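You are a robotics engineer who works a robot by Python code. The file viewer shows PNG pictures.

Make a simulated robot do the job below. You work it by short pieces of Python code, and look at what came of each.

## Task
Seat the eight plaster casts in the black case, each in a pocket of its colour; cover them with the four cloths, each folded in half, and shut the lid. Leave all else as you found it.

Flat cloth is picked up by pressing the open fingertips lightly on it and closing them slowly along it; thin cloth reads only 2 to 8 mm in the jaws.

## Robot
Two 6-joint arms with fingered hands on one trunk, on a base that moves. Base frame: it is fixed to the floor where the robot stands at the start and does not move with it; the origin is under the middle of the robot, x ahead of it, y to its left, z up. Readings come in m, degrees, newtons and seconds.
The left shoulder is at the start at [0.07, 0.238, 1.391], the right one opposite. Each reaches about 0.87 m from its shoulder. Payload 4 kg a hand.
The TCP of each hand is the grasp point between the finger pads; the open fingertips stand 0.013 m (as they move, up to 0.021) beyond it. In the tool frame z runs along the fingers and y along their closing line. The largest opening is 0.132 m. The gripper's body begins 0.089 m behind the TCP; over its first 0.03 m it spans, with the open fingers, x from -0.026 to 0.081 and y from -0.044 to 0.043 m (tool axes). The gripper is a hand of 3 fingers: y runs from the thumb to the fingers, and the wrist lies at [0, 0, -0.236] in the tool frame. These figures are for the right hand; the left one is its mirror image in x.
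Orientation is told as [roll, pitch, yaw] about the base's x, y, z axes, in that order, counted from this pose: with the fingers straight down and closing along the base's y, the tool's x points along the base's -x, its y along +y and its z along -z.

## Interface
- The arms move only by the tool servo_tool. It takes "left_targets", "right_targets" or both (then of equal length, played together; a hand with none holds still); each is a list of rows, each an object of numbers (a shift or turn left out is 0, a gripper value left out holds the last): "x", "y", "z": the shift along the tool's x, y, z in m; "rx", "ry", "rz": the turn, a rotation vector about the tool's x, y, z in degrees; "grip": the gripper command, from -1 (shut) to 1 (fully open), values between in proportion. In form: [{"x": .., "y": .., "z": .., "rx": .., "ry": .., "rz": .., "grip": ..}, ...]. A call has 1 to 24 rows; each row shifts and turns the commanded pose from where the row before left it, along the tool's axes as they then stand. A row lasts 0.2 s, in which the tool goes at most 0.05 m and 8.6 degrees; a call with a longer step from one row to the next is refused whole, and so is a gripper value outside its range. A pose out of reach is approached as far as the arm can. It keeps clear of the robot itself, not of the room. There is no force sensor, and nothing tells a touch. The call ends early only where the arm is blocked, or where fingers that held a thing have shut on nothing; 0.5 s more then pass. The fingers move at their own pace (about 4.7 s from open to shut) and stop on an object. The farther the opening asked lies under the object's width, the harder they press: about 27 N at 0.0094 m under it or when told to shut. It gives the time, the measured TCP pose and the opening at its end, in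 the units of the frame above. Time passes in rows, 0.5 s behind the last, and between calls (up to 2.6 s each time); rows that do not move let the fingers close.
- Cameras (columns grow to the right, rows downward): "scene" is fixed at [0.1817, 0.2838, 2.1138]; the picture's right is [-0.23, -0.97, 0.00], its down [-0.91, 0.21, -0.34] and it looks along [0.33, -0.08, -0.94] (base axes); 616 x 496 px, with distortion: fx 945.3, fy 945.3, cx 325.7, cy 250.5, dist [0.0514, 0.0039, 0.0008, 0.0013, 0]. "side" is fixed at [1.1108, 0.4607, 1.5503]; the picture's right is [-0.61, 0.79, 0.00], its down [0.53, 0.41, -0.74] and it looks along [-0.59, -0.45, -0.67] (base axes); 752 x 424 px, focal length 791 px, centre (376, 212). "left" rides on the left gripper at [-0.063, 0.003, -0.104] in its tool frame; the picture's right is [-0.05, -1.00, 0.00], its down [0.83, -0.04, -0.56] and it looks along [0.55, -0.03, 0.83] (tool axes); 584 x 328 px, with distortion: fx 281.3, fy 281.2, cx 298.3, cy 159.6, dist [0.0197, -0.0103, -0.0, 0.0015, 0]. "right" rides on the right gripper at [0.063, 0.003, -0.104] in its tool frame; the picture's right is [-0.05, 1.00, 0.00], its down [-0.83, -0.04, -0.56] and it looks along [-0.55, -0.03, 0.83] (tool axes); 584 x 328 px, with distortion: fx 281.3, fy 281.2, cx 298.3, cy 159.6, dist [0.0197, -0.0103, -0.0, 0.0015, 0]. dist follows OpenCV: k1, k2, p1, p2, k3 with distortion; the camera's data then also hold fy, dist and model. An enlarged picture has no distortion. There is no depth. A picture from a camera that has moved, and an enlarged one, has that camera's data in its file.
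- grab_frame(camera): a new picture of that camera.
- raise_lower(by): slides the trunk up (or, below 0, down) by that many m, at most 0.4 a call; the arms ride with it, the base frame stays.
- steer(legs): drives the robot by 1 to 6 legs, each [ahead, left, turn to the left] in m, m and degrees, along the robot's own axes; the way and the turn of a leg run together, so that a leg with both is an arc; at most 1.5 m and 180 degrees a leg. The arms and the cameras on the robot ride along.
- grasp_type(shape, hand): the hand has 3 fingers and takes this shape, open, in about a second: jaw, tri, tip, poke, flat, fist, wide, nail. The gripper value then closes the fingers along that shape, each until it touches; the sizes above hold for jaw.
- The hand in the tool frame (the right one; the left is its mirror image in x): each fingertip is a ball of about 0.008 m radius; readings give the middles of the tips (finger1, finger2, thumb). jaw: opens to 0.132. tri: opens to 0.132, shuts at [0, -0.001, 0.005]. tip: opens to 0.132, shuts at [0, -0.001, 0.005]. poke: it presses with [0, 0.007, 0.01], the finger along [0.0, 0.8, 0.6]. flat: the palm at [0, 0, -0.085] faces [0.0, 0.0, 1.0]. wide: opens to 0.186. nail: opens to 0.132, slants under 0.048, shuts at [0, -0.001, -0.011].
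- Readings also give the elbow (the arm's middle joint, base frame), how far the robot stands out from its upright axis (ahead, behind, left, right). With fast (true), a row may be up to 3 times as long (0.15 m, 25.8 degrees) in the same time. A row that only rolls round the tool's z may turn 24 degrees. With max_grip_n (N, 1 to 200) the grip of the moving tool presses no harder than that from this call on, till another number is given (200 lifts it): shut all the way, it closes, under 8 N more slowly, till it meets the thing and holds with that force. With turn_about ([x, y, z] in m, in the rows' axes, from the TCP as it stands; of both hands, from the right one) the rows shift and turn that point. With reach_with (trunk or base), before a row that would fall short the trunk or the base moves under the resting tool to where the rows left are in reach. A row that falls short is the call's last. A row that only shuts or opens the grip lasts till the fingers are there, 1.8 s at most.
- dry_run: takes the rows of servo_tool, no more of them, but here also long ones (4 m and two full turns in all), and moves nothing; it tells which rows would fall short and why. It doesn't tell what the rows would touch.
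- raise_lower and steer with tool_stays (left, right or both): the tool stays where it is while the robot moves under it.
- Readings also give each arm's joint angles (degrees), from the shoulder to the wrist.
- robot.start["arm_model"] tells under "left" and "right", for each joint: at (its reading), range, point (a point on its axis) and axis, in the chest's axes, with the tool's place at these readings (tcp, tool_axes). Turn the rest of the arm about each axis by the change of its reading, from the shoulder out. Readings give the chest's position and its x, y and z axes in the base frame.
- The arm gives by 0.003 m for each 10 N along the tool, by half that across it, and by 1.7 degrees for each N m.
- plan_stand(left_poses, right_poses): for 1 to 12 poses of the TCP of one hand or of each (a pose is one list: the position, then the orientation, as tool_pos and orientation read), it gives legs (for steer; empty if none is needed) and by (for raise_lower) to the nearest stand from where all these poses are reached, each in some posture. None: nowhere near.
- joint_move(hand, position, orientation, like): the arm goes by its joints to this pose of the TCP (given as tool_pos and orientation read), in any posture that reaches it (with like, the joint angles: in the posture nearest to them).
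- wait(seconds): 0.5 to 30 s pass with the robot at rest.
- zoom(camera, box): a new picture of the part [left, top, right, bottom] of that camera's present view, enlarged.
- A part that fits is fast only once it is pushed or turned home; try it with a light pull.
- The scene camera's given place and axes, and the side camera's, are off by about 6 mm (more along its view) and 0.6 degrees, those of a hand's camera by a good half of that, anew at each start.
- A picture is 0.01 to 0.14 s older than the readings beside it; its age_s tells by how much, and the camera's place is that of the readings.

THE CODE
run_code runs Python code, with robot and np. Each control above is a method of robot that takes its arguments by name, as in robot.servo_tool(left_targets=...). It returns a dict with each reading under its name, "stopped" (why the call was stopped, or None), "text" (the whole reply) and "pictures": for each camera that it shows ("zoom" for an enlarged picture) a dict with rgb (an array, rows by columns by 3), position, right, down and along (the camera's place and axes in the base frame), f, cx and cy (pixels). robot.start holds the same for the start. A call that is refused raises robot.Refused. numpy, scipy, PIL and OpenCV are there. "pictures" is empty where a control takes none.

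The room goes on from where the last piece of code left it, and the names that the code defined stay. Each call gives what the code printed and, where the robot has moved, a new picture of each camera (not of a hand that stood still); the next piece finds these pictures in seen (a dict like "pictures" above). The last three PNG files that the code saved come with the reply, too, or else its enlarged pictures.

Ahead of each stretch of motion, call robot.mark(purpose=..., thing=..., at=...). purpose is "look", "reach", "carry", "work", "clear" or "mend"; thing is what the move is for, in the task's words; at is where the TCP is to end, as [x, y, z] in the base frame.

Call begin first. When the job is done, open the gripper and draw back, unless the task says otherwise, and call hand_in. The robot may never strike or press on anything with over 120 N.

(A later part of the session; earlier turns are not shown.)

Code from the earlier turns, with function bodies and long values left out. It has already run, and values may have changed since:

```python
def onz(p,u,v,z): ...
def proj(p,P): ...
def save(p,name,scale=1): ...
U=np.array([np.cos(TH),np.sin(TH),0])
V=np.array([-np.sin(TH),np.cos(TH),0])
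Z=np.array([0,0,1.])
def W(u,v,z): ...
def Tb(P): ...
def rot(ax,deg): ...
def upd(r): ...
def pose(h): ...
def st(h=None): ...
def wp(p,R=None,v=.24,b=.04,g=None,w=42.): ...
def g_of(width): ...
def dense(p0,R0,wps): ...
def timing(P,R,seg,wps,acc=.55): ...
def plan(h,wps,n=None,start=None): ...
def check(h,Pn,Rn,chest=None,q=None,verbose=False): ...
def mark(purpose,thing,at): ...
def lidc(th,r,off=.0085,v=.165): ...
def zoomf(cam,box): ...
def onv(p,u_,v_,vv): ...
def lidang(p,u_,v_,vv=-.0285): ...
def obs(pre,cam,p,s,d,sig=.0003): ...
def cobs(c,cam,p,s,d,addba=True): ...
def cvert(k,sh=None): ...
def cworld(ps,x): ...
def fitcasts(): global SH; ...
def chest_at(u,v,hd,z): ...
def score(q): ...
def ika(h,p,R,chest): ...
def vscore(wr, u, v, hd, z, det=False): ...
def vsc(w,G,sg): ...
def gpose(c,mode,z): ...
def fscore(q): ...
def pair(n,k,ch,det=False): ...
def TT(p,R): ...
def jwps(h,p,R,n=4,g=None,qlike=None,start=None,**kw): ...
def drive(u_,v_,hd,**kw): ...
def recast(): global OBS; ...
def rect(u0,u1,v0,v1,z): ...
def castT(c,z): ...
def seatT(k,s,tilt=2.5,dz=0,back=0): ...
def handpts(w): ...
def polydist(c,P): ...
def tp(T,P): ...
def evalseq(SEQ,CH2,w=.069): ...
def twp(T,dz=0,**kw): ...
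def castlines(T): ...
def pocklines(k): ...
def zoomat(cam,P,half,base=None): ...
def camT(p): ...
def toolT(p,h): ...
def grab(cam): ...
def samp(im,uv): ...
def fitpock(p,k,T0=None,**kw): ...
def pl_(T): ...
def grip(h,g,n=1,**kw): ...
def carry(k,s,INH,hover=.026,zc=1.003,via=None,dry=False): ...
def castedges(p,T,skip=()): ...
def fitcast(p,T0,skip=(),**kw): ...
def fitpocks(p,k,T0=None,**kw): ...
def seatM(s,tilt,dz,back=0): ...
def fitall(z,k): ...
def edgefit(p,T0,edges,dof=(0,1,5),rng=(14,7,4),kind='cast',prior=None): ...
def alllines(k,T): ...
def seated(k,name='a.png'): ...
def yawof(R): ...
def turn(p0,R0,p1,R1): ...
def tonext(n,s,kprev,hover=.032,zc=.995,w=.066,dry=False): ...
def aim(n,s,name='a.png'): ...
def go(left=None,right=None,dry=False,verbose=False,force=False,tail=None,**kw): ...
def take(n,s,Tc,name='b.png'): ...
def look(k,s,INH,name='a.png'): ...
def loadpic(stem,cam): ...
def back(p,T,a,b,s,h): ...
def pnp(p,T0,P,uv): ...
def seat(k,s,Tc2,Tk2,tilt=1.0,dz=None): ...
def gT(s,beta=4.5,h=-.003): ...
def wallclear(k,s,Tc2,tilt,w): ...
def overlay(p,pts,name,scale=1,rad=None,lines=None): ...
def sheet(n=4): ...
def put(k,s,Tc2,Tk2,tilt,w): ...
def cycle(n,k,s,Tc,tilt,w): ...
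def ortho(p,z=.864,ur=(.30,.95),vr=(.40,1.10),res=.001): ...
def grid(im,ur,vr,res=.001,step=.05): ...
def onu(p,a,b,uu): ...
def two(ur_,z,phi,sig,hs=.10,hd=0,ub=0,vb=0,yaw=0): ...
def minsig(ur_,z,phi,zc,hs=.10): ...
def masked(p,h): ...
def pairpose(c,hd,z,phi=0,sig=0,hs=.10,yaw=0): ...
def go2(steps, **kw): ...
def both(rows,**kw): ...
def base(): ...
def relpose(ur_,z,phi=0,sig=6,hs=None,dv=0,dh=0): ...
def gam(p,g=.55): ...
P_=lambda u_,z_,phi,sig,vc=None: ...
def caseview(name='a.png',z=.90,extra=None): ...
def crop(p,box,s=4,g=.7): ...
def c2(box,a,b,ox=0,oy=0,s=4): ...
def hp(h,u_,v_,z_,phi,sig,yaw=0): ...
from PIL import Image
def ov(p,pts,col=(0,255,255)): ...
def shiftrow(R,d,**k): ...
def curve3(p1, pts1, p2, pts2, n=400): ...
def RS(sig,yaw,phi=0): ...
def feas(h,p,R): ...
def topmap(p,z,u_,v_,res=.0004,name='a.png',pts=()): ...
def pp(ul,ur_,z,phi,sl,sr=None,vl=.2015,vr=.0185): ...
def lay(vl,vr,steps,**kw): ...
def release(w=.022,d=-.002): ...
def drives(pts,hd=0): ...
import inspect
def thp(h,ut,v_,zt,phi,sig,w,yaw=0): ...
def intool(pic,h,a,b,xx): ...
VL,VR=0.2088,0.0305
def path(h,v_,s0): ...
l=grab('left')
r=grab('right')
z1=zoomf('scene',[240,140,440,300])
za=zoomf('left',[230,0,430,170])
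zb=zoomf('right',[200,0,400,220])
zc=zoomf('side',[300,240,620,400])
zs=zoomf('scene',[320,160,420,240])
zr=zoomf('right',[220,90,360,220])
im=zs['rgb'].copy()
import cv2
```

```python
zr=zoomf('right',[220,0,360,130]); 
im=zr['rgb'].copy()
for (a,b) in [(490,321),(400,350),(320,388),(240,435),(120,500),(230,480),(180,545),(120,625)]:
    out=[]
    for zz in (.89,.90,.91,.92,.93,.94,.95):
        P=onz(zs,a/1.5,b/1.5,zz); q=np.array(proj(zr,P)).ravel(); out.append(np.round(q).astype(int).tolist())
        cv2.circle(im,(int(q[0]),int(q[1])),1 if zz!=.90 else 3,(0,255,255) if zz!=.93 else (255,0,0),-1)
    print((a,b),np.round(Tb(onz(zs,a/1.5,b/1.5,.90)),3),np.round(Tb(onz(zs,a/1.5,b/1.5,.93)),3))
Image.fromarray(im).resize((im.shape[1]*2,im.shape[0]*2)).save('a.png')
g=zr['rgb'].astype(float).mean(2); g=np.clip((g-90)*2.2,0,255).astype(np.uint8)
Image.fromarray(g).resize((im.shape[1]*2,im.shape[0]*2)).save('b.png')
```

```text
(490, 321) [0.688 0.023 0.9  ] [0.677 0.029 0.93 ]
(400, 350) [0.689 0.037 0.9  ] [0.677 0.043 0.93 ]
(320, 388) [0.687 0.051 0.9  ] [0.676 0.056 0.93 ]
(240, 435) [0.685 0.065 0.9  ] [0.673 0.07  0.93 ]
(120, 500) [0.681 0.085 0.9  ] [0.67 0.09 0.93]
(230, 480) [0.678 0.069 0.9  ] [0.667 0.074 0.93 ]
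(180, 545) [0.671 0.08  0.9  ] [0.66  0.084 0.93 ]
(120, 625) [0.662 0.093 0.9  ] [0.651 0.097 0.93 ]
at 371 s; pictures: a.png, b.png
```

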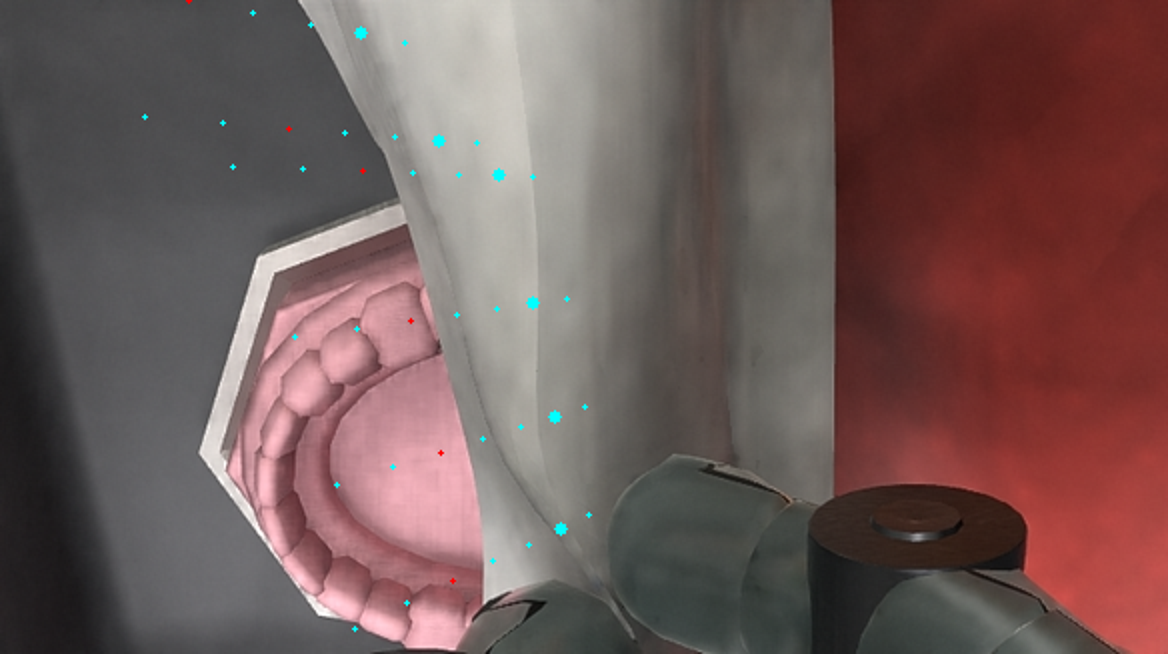

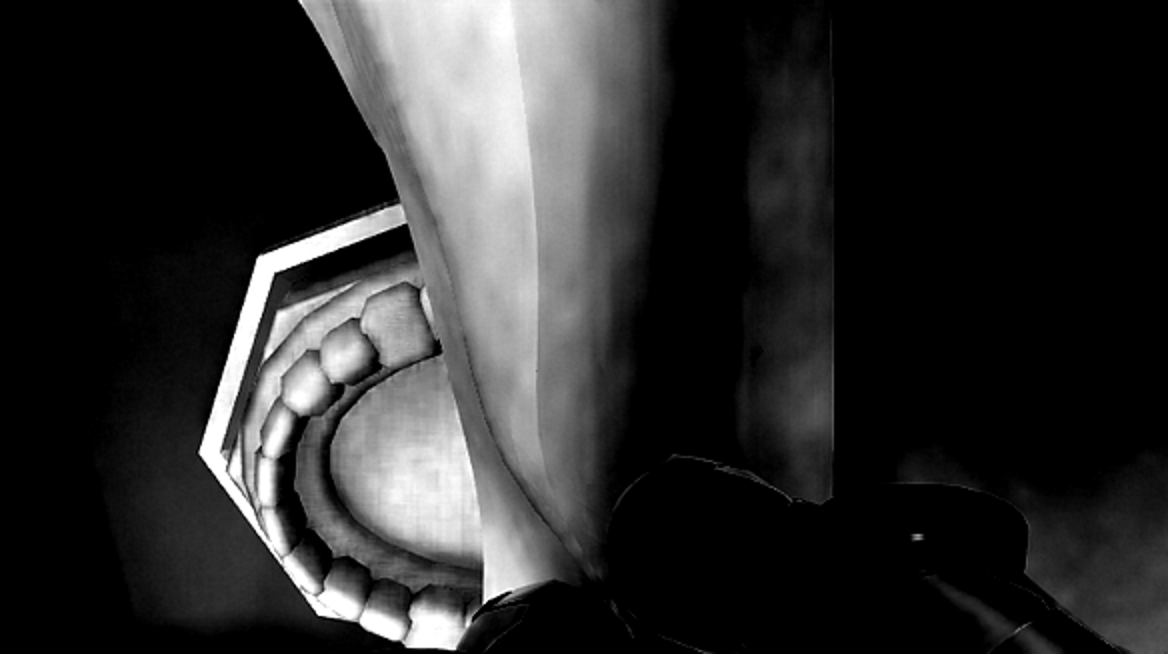

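```python
def pth(h,v_,steps):
    return [wp(*hp(h,u,v_+dv,z,phi,sig),v=sp,b=bl) for (u,dv,z,phi,sig,sp,bl) in steps]
S=[(.712,.006,.988,7,3,.07,.02),(.762,.011,.990,12,3,.07,.02)]
go(left=pth('left',VL+.001,S),right=pth('right',VR,S))
st()
l=grab('left'); r=grab('right'); save(l,'a.png',2); save(r,'b.png',2)
z1=zoomf('scene',[220,120,440,300]); save(z1,'c.png',1.5)
```

```text
left 6 rows; ik err 0.0000 margin 10 q2min -13 q4min 34 |q6|min 85 step 5 shelf 0.133 end [ 62. -11.   0.  34.  -4. -85.   9.]
right 6 rows; ik err 0.0000 margin 7 q2min -16 q4min 23 |q6|min 79 step 8 shelf 0.133 end [ 68. -15.   0.  23.  -6. -79.  13.]
left at [0.7614 0.2207 0.9906] err mm [-0.6 -0.1  0.6] w 0.0 t 376.0
right at [0.7615 0.0418 0.9888] err mm [-0.5  0.3 -1.2] w 0.0 t 376.0
left T [0.7614 0.2207 0.9906] ori [12.0, -2.7, -83.5] w 0.0 q [60.6, -11.3, 0.0, 38.4, -4.7, -86.9, 8.5]
right T [0.7615 0.0418 0.9888] ori [12.1, 3.0, -82.1] w 0.0 q [64.3, -15.0, 0.0, 30.1, -6.2, -82.5, 12.6]
t 376.0 base [0.0218, 0.1098, 6.9] chest [0.0285, 0.1129, 1.3303]
at 377 s; pictures: scene, right, left, side, a.png, b.png, c.png
```

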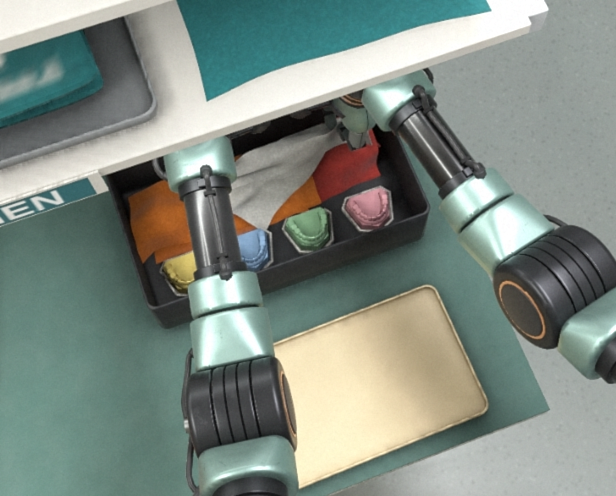

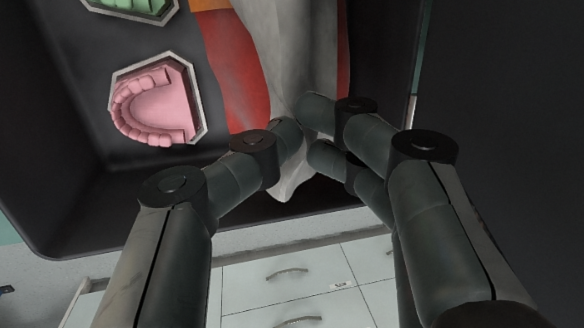

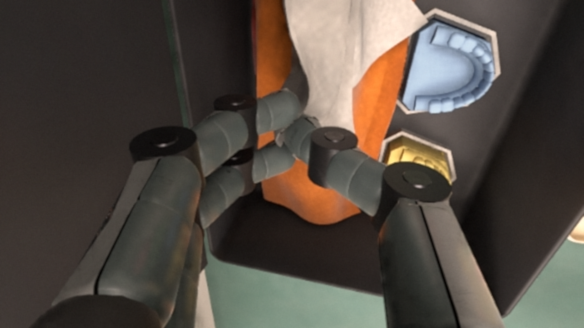

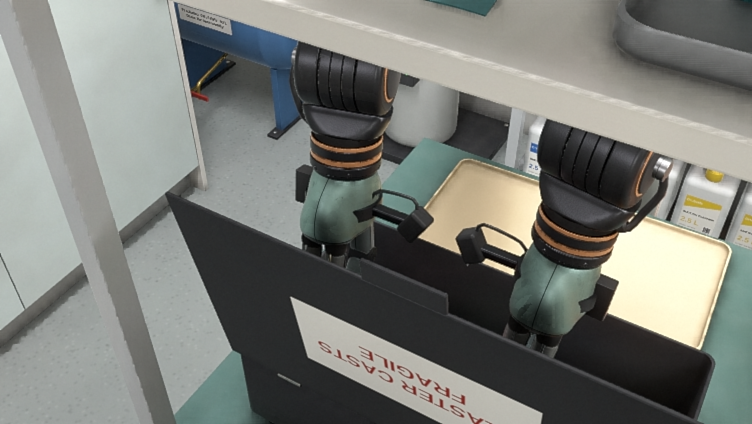

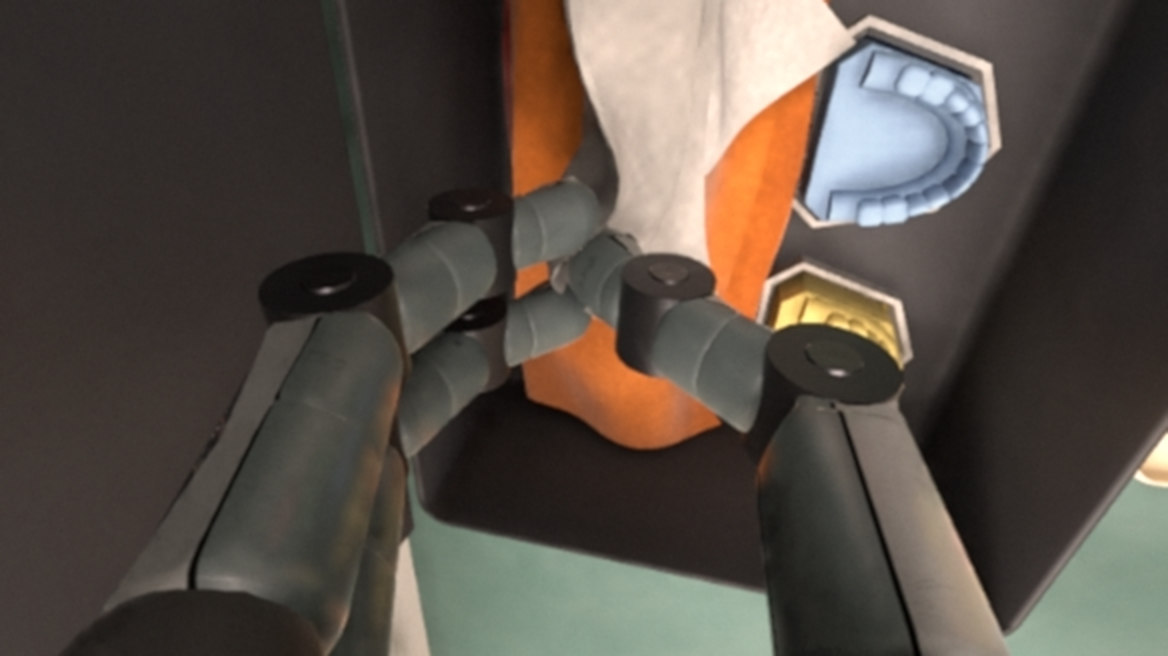

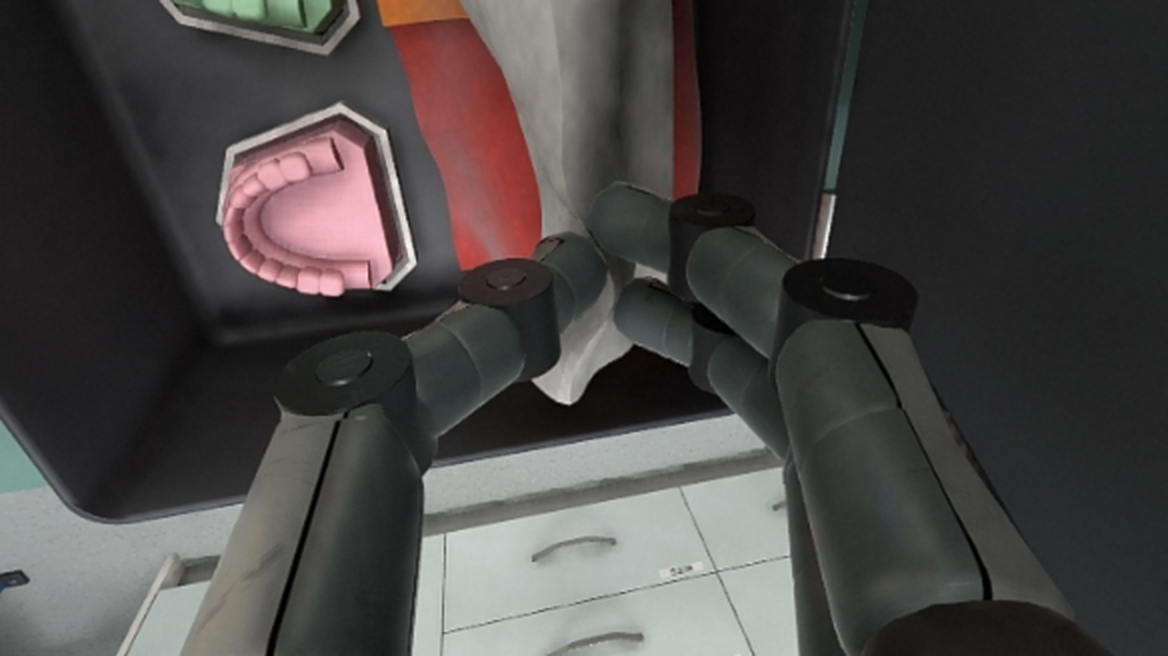

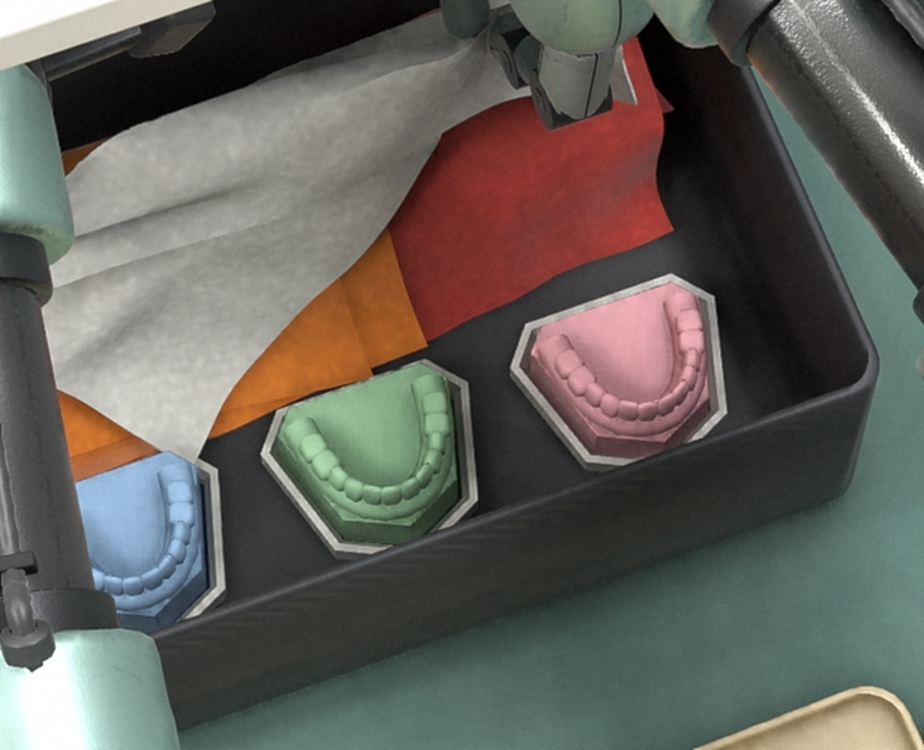

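```python
zc=zoomf('side',[150,170,210,215]); save(zc,'a.png')
sd=grab('side')
print(lidang(sd,172,187),lidang(sd,167,191))
S=[(.745,.008,1.03,12,3,.1,.02),(.70,0,1.048,10,4,.1,.02)]
go(left=pth('left',VL+.001,S),right=pth('right',VR,S),dry=True)
```

```text
(array([ 0.8616, -0.0285,  1.183 ]), np.float64(97.91829373837005), np.float64(0.22210800881781806)) (array([ 0.8669, -0.0285,  1.1832]), np.float64(99.25580839555242), np.float64(0.2230670690580205))
left 6 rows; ik err 0.0000 margin 8 q2min -14 q4min 40 |q6|min 89 step 6 shelf 0.075 end [  51.  -14.    0.   66.   -7. -107.    7.]
right 6 rows; ik err 0.0000 margin 6 q2min -17 q4min 32 |q6|min 85 step 7 shelf 0.075 end [  52.  -17.    0.   64.   -9. -106.    9.]
every row is in reach
left fingertips at the last pose, as now bent (base frame): [[0.677, 0.284, 1.045], [0.675, 0.308, 1.046], [0.665, 0.295, 1.044]]
right fingertips at the last pose, as now bent (base frame): [[0.697, 0.131, 1.044], [0.704, 0.108, 1.045], [0.685, 0.117, 1.043]]
at 381 s; pictures: scene, side, a.png
```

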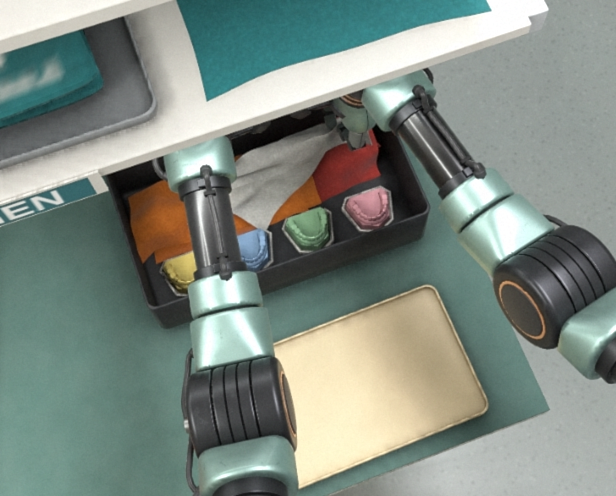

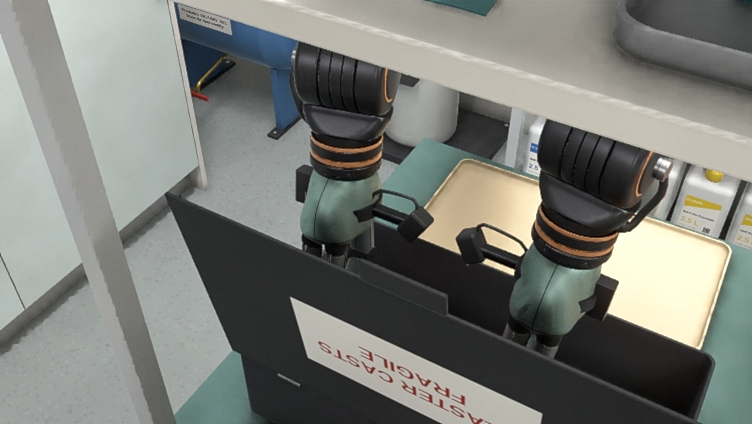

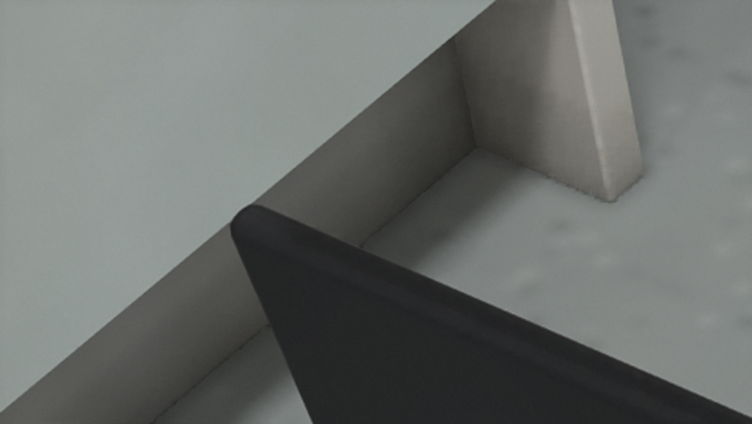

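```python
mark('mend','white cloth',W(.50,.21,1.20))
S=[(.748,.008,1.035,12,4,.12,.02),(.705,0,1.055,11,6,.12,.02)]
go(left=pth('left',VL+.001,S),right=pth('right',VR,S))
drive(-.165,.106,0)
st()
go(left=[wp(*hp('left',.495,.215,1.20,22,6),v=.14)],right=[wp(*hp('right',.495,.085,1.075,10,32),v=.14)],dry=True,verbose=True)
```

```text
left 5 rows; ik err 0.0000 margin 8 q2min -13 q4min 40 |q6|min 89 step 8 shelf 0.069 end [  52.  -13.    0.   67.   -4. -107.    7.]
right 5 rows; ik err 0.0000 margin 7 q2min -16 q4min 32 |q6|min 85 step 10 shelf 0.069 end [  52.  -16.    0.   64.   -7. -106.    9.]
left at [0.7055 0.2092 1.0552] err mm [ 0.5 -0.6  0.2] w 0.0 t 383.3
right at [0.7056 0.0304 1.0567] err mm [ 0.6 -0.1  1.7] w 0.0 t 383.3
leg [-0.2004, -0.0007, 0.3] now [-0.1638  0.1029] 0.3 t 385.6
left T [0.5013 0.2116 1.0555] ori [11.4, -5.9, -83.4] w 0.0 q [51.0, -14.0, 0.0, 68.0, -5.1, -107.4, 7.5]
right T [0.5024 0.0332 1.0569] ori [11.2, 5.7, -81.4] w 0.0 q [51.9, -16.5, 0.0, 65.9, -7.1, -106.5, 8.9]
t 385.6 base [-0.1754, 0.0816, 7.5] chest [-0.1738, 0.0859, 1.3303]
[0.501 0.212 1.069] [  52.  -14.    0.   69.   -5. -108.    7.] 0.0 0.16
[0.5   0.213 1.093] [  52.  -14.    0.   72.   -5. -110.    7.] 0.0 0.161
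[0.499 0.213 1.117] [  53.  -15.    0.   75.   -6. -112.    7.] 0.0 0.166
[0.498 0.214 1.141] [  55.  -15.    0.   77.   -6. -114.    6.] 0.0 0.174
[0.496 0.214 1.166] [  56.  -15.    0.   79.   -7. -115.    6.] 0.0 0.182
[0.495 0.215 1.189] [  58.  -15.    0.   81.   -7. -117.    6.] 0.0 0.189
[0.495 0.215 1.2  ] [  59.  -16.    0.   81.   -7. -118.    6.] 0.0 0.193
left 7 rows; ik err 0.0000 margin -3 q2min -16 q4min 69 |q6|min 108 step 3 shelf 0.160 end [  59.  -16.    0.   81.   -7. -118.    6.]
[0.502 0.037 1.058] [  53.  -16.    0.   65.   -5. -106.    9.] 0.0 0.158
[0.501 0.044 1.061] [  52.  -15.    0.   65.   -1. -106.   10.] 0.0 0.158
[0.499 0.054 1.064] [  52.  -14.    0.   66.    6. -105.   11.] 0.0 0.158
[0.498 0.066 1.068] [  51.  -13.    0.   67.   13. -105.   12.] 0.0 0.159
[0.496 0.076 1.072] [  51.  -12.    0.   67.   19. -103.   13.] 0.0 0.16
[0.495 0.082 1.074] [  51.  -11.    0.   67.   23. -103.   13.] 0.0 0.162
[0.495 0.085 1.075] [  51.  -11.    0.   66.   24. -102.   13.] 0.0 0.162
right 7 rows; ik err 0.0000 margin 7 q2min -16 q4min 65 |q6|min 102 step 7 shelf 0.158 end [  51.  -11.    0.   66.   24. -102.   13.]
left hand would fall short: row 6, 7 (row 6: joint 5 at its end (1 is at the shoulder); short by 0.025 m and 2.0 degrees; the last pose is in reach with the trunk moved by 0.05 m; with reach_with the robot looks for a place from which the rows are in reach)
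left fingertips at the last pose, as now bent (base frame): [[0.473, 0.265, 1.199], [0.471, 0.289, 1.198], [0.463, 0.276, 1.196]]
right fingertips at the last pose, as now bent (base frame): [[0.485, 0.161, 1.076], [0.494, 0.14, 1.065], [0.475, 0.148, 1.069]]
at 386 s; pictures: scene, right, left, side
```

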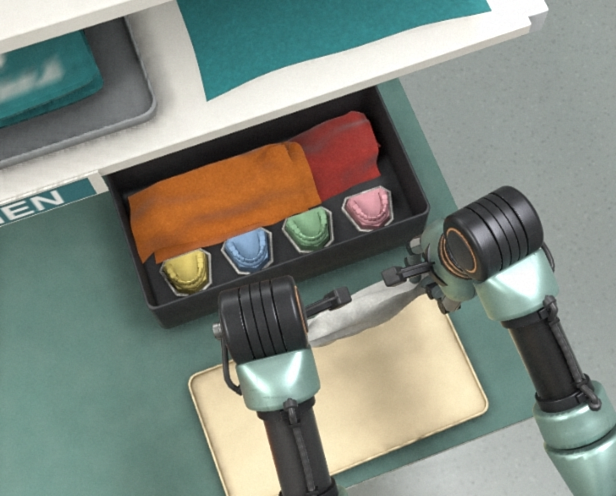

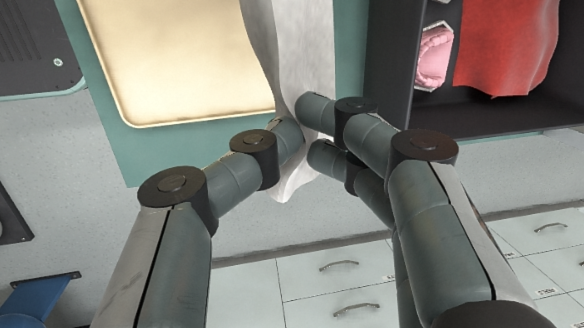

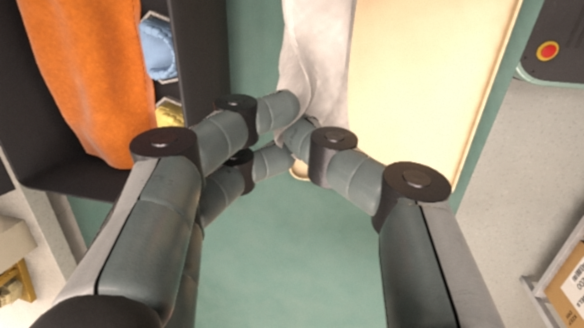

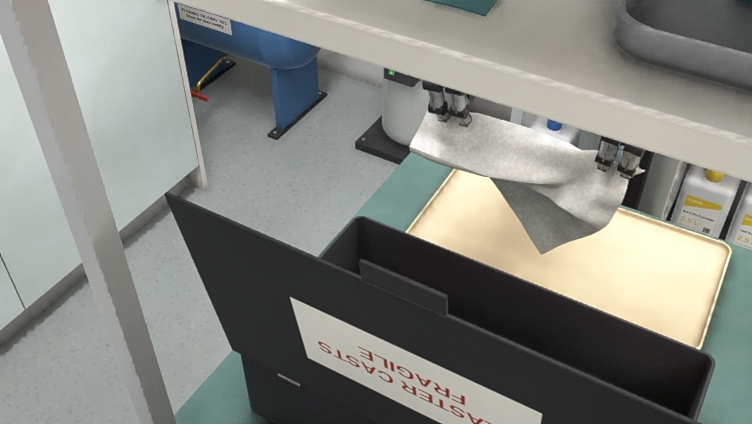

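```python
mark('mend','white cloth',W(.50,.215,1.175))
go(left=[wp(*hp('left',.50,.215,1.175,26,7),v=.14)],right=[wp(*hp('right',.50,.085,1.055,10,32),v=.14)])
res=robot.servo_tool(right_targets=[dict(grip=g_of(.05))]); upd(res)
st()
```

```text
left 6 rows; ik err 0.0000 margin 3 q2min -16 q4min 69 |q6|min 108 step 5 shelf 0.162 end [  53.  -16.    0.   86.   -8. -112.    4.]
right 6 rows; ik err 0.0000 margin 7 q2min -16 q4min 64 |q6|min 99 step 8 shelf 0.158 end [ 50. -10.   0.  64.  24. -99.  12.]
left at [0.5003 0.215  1.1745] err mm [ 0.3 -0.  -0.5] w 0.0 t 388.3
right at [0.5001 0.0844 1.0552] err mm [ 0.1 -0.6  0.2] w 0.0 t 388.3
left T [0.5003 0.2152 1.1744] ori [26.1, -6.4, -86.0] w 0.0 q [52.5, -16.4, 0.0, 86.8, -8.1, -112.9, 3.7]
right T [0.5006 0.0845 1.0547] ori [11.7, 31.3, -76.5] w 0.0503 q [49.5, -10.4, 0.0, 65.3, 23.9, -100.2, 11.9]
t 389.4 base [-0.1753, 0.0816, 7.5] chest [-0.1728, 0.0858, 1.3303]
at 390 s; pictures: scene, right, left, side
```

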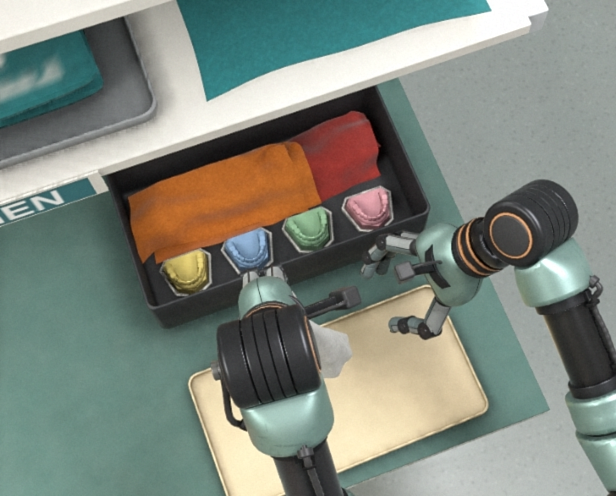

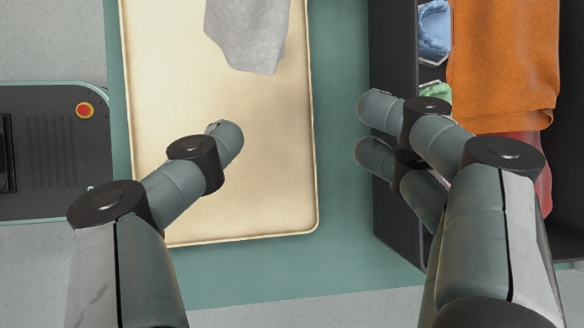

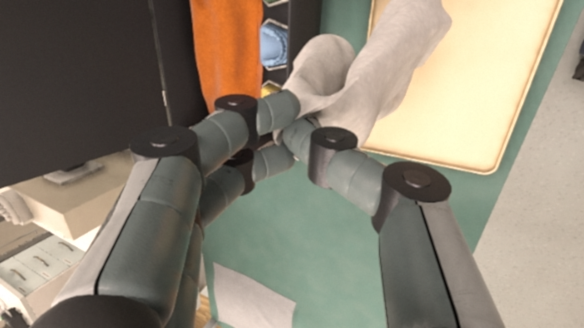

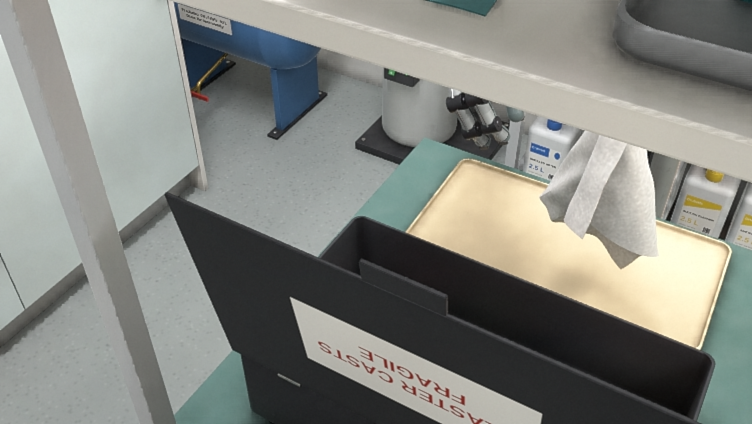

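```python
zsd=zoomf('side',[480,110,740,285]); save(zsd,'a.png',1.5)
zl=zoomf('left',[250,0,500,160]); save(zl,'b.png',1.5)
zr=zoomf('right',[170,0,330,90]); save(zr,'c.png',1.5)
zs=zoomf('scene',[290,300,390,400])
```

```text
at 394 s; pictures: a.png, b.png, c.png
```

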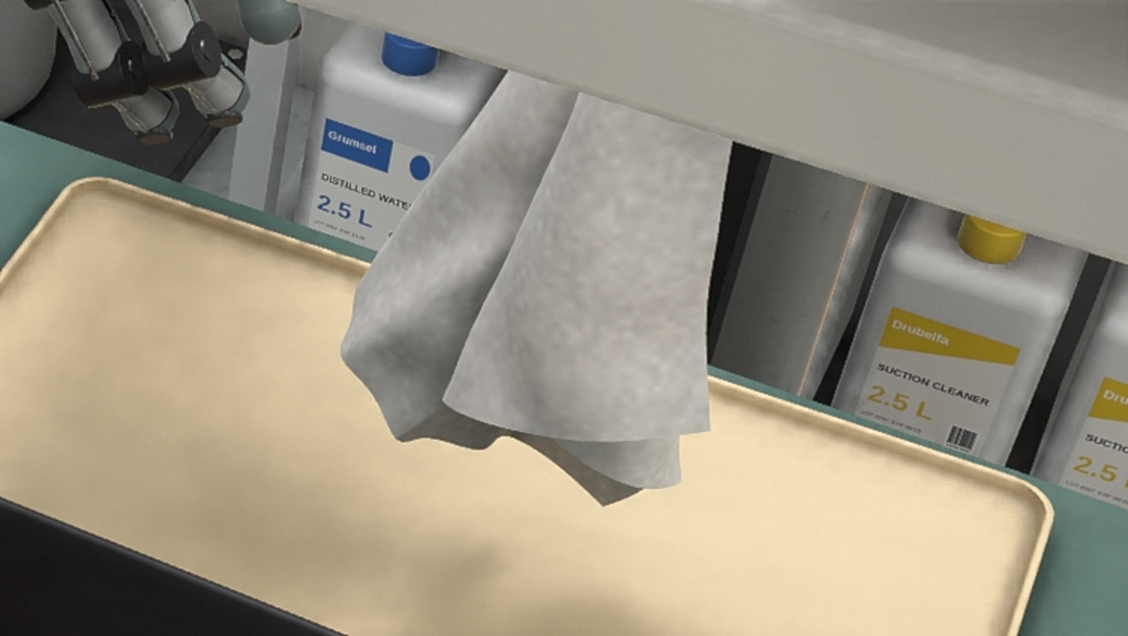

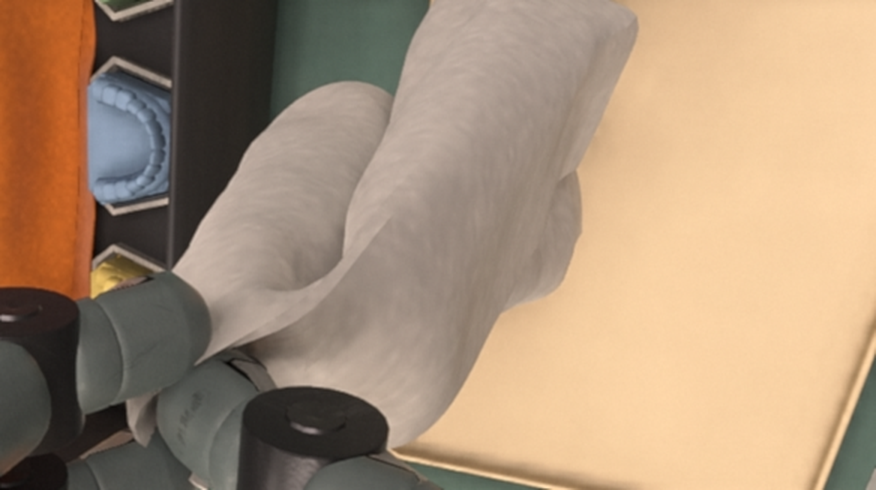

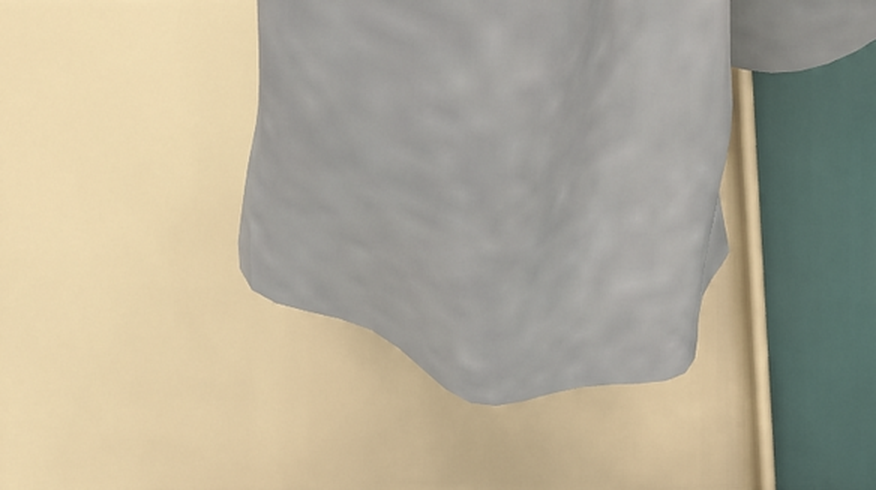

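```python
PL=pose('left')[0]
def onsph(p,a,b,c,rad):
    o=np.array(p['position']); d=onz(p,a,b,.9)-o; d/=np.linalg.norm(d)
    B=d@(o-c); D=B*B-((o-c)@(o-c)-rad*rad)
    if D<0: return None
    return [np.round(Tb(o+d*(-B+s*np.sqrt(D))),3).tolist() for s in (-1,1)]
print('right cam')
for a,b in [(258,5),(240,260),(275,302),(370,328),(490,405),(690,370),(728,250),(780,72)]:
    print((a,b),onsph(zr,a/1.5,b/1.5,PL,.22))
print('side')
for a,b,rad in [(710,432,.2),(443,400,.215),(342,352,.22),(400,440,.225),(485,448,.23),(605,505,.29),(680,480,.25)]:
    print((a,b),onsph(zsd,a/1.5,b/1.5,PL,rad))
print('left')
for a,b,rad in [(635,20,.22),(600,110,.22),(562,180,.22),(580,220,.25),(350,82,.21)]:
    print((a,b),onsph(zl,a/1.5,b/1.5,PL,rad))
save(zs,'a.png',1.5)
```

```text
right cam
(258, 5) [[0.494, 0.025, 1.285], [0.456, 0.191, 0.96]]
(240, 260) [[0.498, 0.036, 1.301], [0.453, 0.154, 0.968]]
(275, 302) [[0.496, 0.038, 1.304], [0.458, 0.148, 0.969]]
(370, 328) [[0.489, 0.039, 1.306], [0.47, 0.145, 0.968]]
(490, 405) [[0.48, 0.044, 1.311], [0.485, 0.134, 0.97]]
(690, 370) [[0.463, 0.042, 1.306], [0.512, 0.14, 0.968]]
(728, 250) [[0.461, 0.036, 1.296], [0.519, 0.158, 0.963]]
(780, 72) [[0.459, 0.029, 1.284], [0.528, 0.185, 0.958]]
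side
(710, 432) [[0.691, 0.267, 1.142], [0.502, 0.248, 0.977]]
(443, 400) [[0.713, 0.217, 1.145], [0.513, 0.173, 0.964]]
(342, 352) [[0.718, 0.196, 1.153], [0.513, 0.14, 0.968]]
(400, 440) [[0.723, 0.212, 1.139], [0.528, 0.166, 0.957]]
(485, 448) [[0.729, 0.23, 1.151], [0.508, 0.187, 0.946]]
(605, 505) [[0.785, 0.263, 1.2], [0.451, 0.218, 0.889]]
(680, 480) [[0.744, 0.27, 1.175], [0.471, 0.24, 0.927]]
left
(635, 20) [[0.448, 0.169, 1.383], [0.464, 0.152, 0.967]]
(600, 110) [[0.447, 0.161, 1.381], [0.468, 0.177, 0.96]]
(562, 180) [[0.445, 0.155, 1.379], [0.474, 0.199, 0.957]]
(580, 220) [[0.446, 0.147, 1.409], [0.467, 0.215, 0.927]]
(350, 82) [[0.426, 0.163, 1.364], [0.545, 0.173, 0.974]]
at 394 s; pictures: a.png
```

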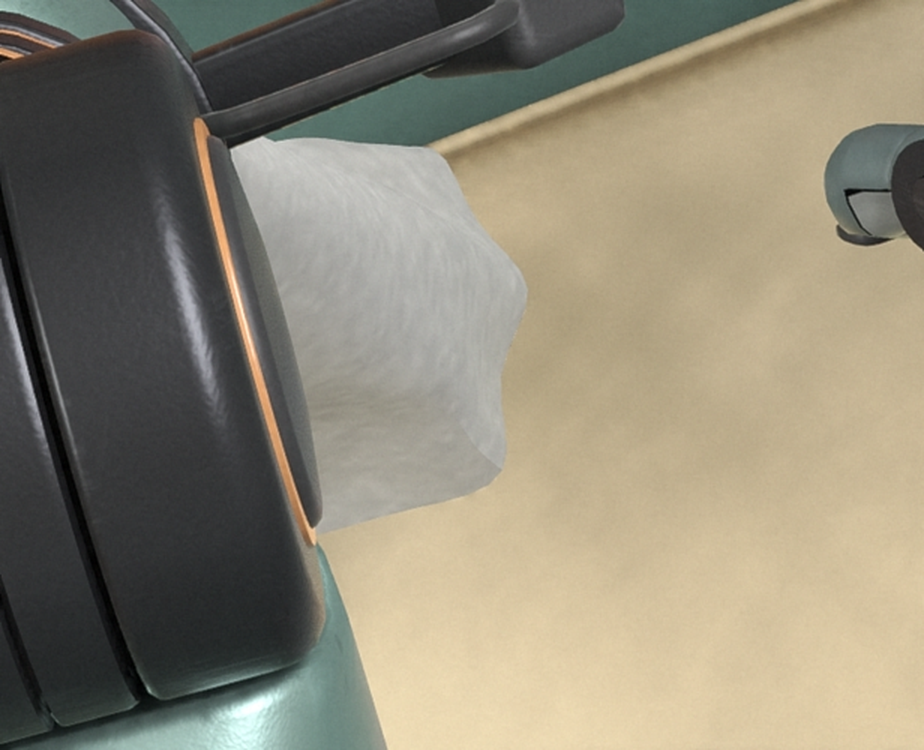

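```python
def Rhead(hd,dn):
    h=np.cos(np.radians(hd))*U+np.sin(np.radians(hd))*V
    z=np.cos(np.radians(dn))*h-np.sin(np.radians(dn))*Z
    y=np.cross(h,Z); x=np.cross(y,z)
    return np.column_stack([x,y,z])
print(np.round(pose('right')[1],2)); print(np.round(Rhead(90,58),2))
AP=W(.458,.157,.995)
for hd in (20,30,40,50,60,70):
    for dn in (20,35):
        R=Rhead(hd,dn)
        print(hd,dn,[feas('right',AP+d*R[:,2],R) for d in (-.05,.022)])
```

```text
[[-0.2   0.98  0.08]
 [ 0.83  0.13  0.54]
 [ 0.52  0.17 -0.84]]
[[-0.11  0.99 -0.07]
 [ 0.84  0.13  0.53]
 [ 0.53 -0.   -0.85]]
20 20 [(False, array([-12., -48.,   0., 106.,   9., -37.,  28.])), (False, array([  4., -37.,   0.,  88.,   1., -29.,  49.]))]
20 35 [(False, array([ -3., -53.,   0., 107., -19., -52.,  47.])), (False, array([ 10., -39.,   0.,  89., -18., -47.,  64.]))]
30 20 [(False, array([ -5., -36.,   0., 107.,  17., -48.,  32.])), (False, array([  7., -31.,   0.,  89.,  16., -38.,  39.]))]
30 35 [(False, array([  3., -42.,   0., 108.,  -7., -64.,  45.])), (False, array([ 13., -34.,   0.,  89.,  -5., -54.,  54.]))]
40 20 [(False, array([  1., -25.,   0., 105.,  28., -57.,  34.])), (False, array([ 10., -25.,   0.,  87.,  28., -47.,  33.]))]
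40 35 [(False, array([  9., -31.,   0., 106.,   6., -73.,  44.])), (False, array([ 16., -29.,   0.,  88.,   7., -61.,  46.]))]
50 20 [(False, array([  7., -16.,   0., 100.,  40., -63.,  32.])), (False, array([ 15., -20.,   0.,  84.,  38., -55.,  27.]))]
50 35 [(False, array([ 15., -22.,   0., 101.,  19., -79.,  42.])), (False, array([ 20., -23.,   0.,  85.,  18., -67.,  39.]))]
60 20 [(True, array([ 14.,  -9.,   0.,  93.,  51., -69.,  28.])), (False, array([ 20., -15.,   0.,  78.,  47., -62.,  21.]))]
60 35 [(False, array([ 21., -15.,   0.,  95.,  31., -83.,  37.])), (False, array([ 25., -19.,   0.,  79.,  27., -72.,  33.]))]
70 20 [(True, array([ 22.,  -5.,   0.,  82.,  60., -76.,  21.])), (True, array([ 27., -12.,   0.,  69.,  55., -69.,  15.]))]
70 35 [(True, array([ 27., -10.,   0.,  86.,  40., -87.,  31.])), (False, array([ 30., -16.,   0.,  72.,  35., -78.,  25.]))]
at 400 s; pictures: scene, side
```

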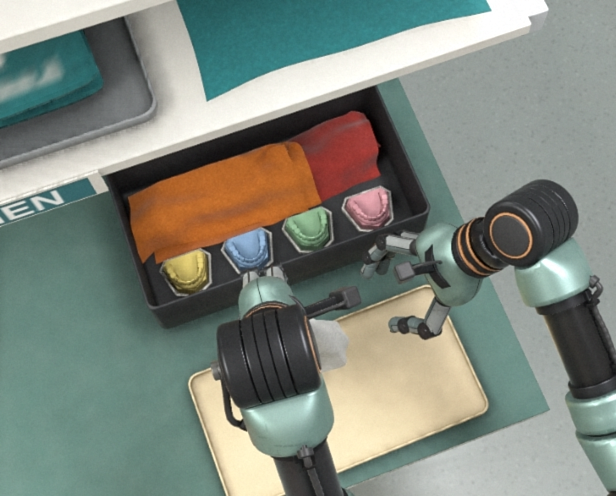

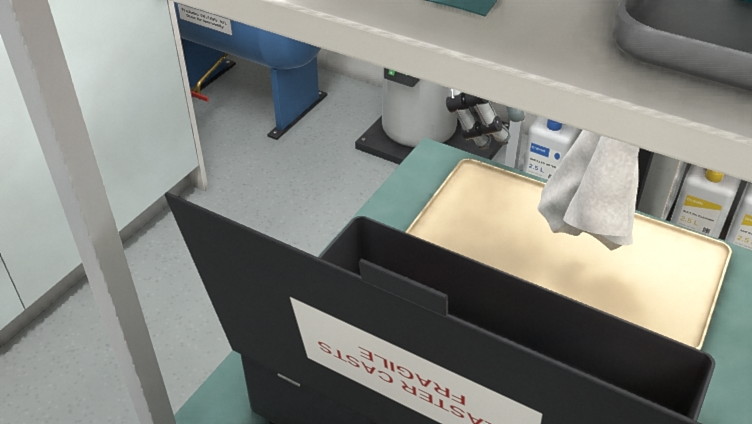

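```python
ims=[]
for i in range(6):
    p=grab('side'); ims.append(p['rgb'][110:285,500:700])
Image.fromarray(np.vstack([np.hstack(ims[:3]),np.hstack(ims[3:])])).resize((1200,700)).save('a.png')
ims=[]
for i in range(4):
    p=grab('right'); ims.append(p['rgb'][0:120,150:350])
Image.fromarray(np.vstack([np.hstack(ims[:2]),np.hstack(ims[2:])])).resize((1200,720)).save('b.png')
```

```text
at 404 s; pictures: a.png, b.png
```

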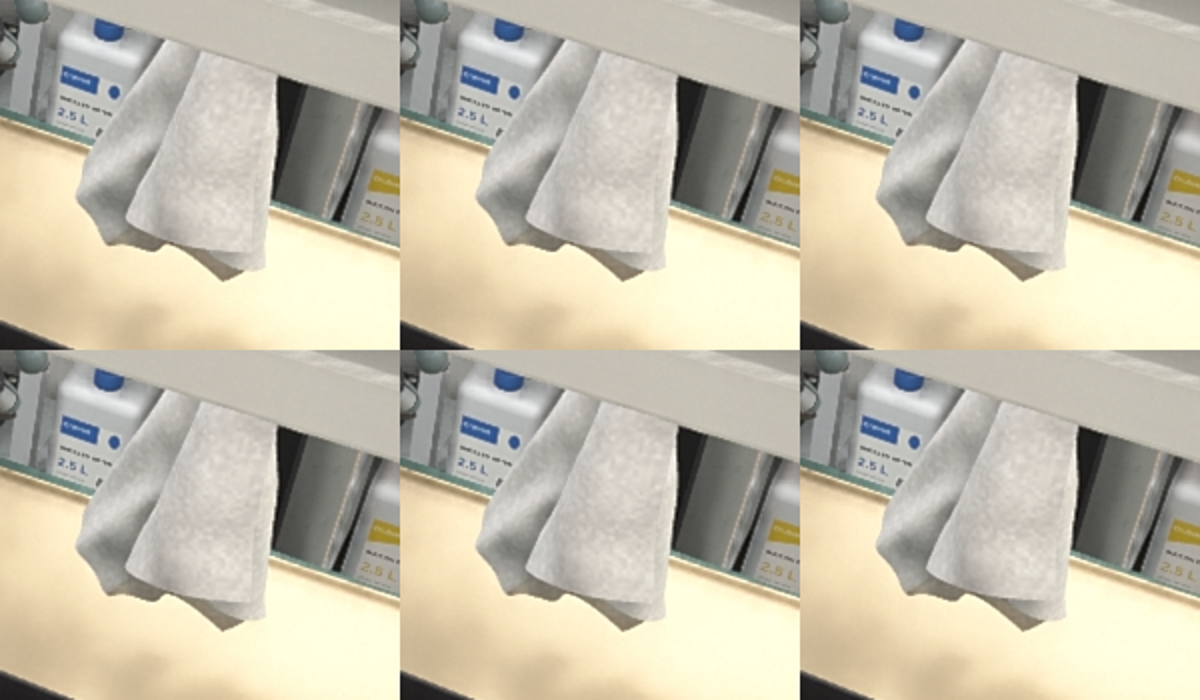

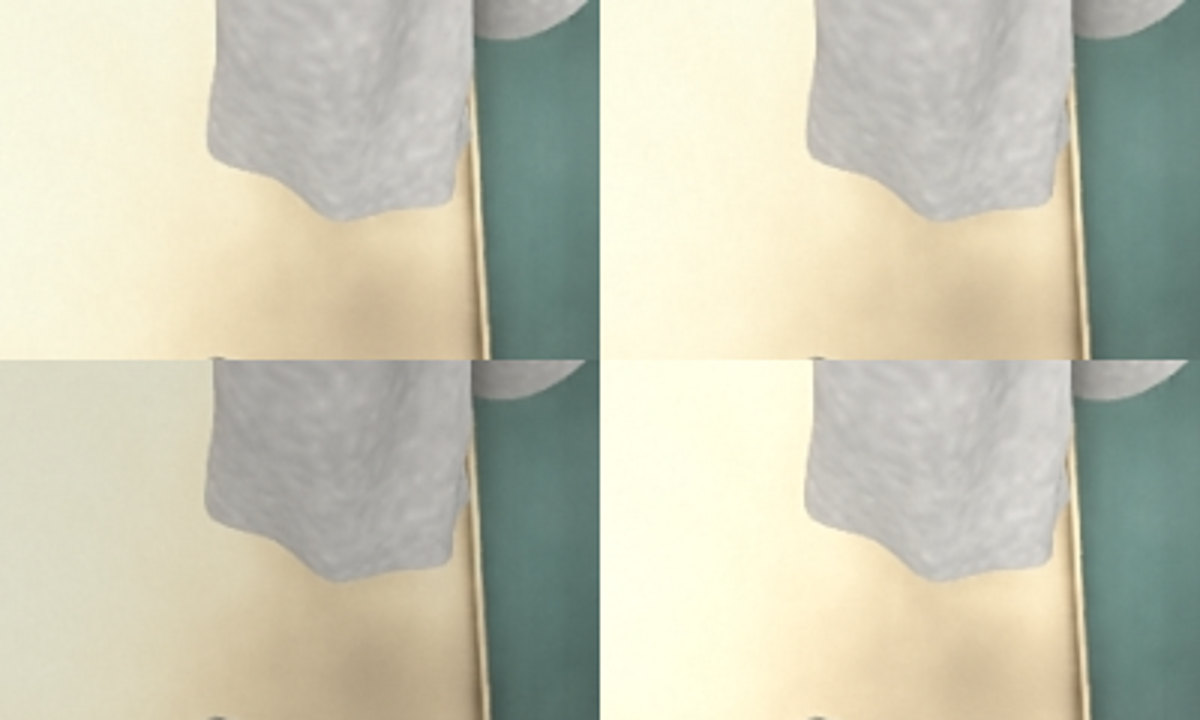

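```python
pL,RLf=pose('left')
Rl2=rot(-RLf[:,2],42)@RLf
print(np.round([RLf[:,1]@U,RLf[:,1]@V,Rl2[:,1]@U,Rl2[:,1]@V,Rl2[:,0]@Z],2),feas('left',pL,Rl2))
AP=W(.505,.144,.995)
for hd in (50,55,60,65,70):
    for dn in (20,28):
        R=Rhead(hd,dn)
        print(hd,dn,[feas('right',AP+d*R[:,2],R) for d in (-.06,.025)])
R=Rhead(65,22)
go(left=[wp(pL,Rl2,w=25)],right=[wp(AP-.06*R[:,2]+.01*Z,R,v=.12,g=g_of(.055))],dry=True)
```

```text
[ 0.9  -0.    0.71  0.66 -0.38] (True, array([  53.,  -16.,    0.,   86.,   -7., -112.,   46.]))
50 20 [(False, array([ 15., -10.,   0.,  92.,  45., -61.,  33.])), (False, array([ 25., -15.,   0.,  71.,  44., -51.,  26.]))]
50 28 [(False, array([ 18., -13.,   0.,  94.,  33., -70.,  40.])), (False, array([ 27., -17.,   0.,  72.,  32., -57.,  35.]))]
55 20 [(True, array([ 18.,  -7.,   0.,  88.,  51., -64.,  30.])), (False, array([ 27., -14.,   0.,  67.,  49., -55.,  22.]))]
55 28 [(True, array([ 22., -10.,   0.,  90.,  39., -72.,  37.])), (False, array([ 29., -15.,   0.,  69.,  37., -60.,  30.]))]
60 20 [(True, array([ 22.,  -5.,   0.,  83.,  56., -68.,  26.])), (True, array([ 30., -12.,   0.,  63.,  53., -58.,  18.]))]
60 28 [(True, array([ 25.,  -7.,   0.,  85.,  45., -75.,  33.])), (True, array([ 32., -13.,   0.,  65.,  42., -63.,  26.]))]
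65 20 [(True, array([ 26.,  -3.,   0.,  77.,  61., -71.,  22.])), (True, array([ 34., -10.,   0.,  58.,  57., -62.,  14.]))]
65 28 [(True, array([ 29.,  -5.,   0.,  80.,  50., -77.,  29.])), (True, array([ 35., -12.,   0.,  60.,  46., -66.,  21.]))]
70 20 [(True, array([ 30.,  -1.,   0.,  70.,  64., -75.,  18.])), (True, array([ 38.,  -9.,   0.,  52.,  61., -66.,   9.]))]
70 28 [(True, array([ 33.,  -3.,   0.,  73.,  54., -80.,  24.])), (True, array([ 39., -11.,   0.,  55.,  50., -69.,  17.]))]
left 10 rows; ik err 0.0000 margin 3 q2min -16 q4min 86 |q6|min 112 step 5 shelf 0.202 end [  53.  -16.    0.   86.   -7. -112.   46.]
right 10 rows; ik err 0.0000 margin 13 q2min -10 q4min 65 |q6|min 73 step 5 shelf 0.173 end [ 27.  -3.   0.  79.  57. -73.  26.]
every row is in reach
left fingertips at the last pose, as now bent (base frame): [[0.484, 0.273, 1.175], [0.467, 0.29, 1.169], [0.469, 0.274, 1.171]]
right fingertips at the last pose, as now bent (base frame): [[0.5, 0.152, 1.036], [0.497, 0.144, 1.014], [0.434, 0.168, 1.025]]
at 410 s; pictures: scene, side
```

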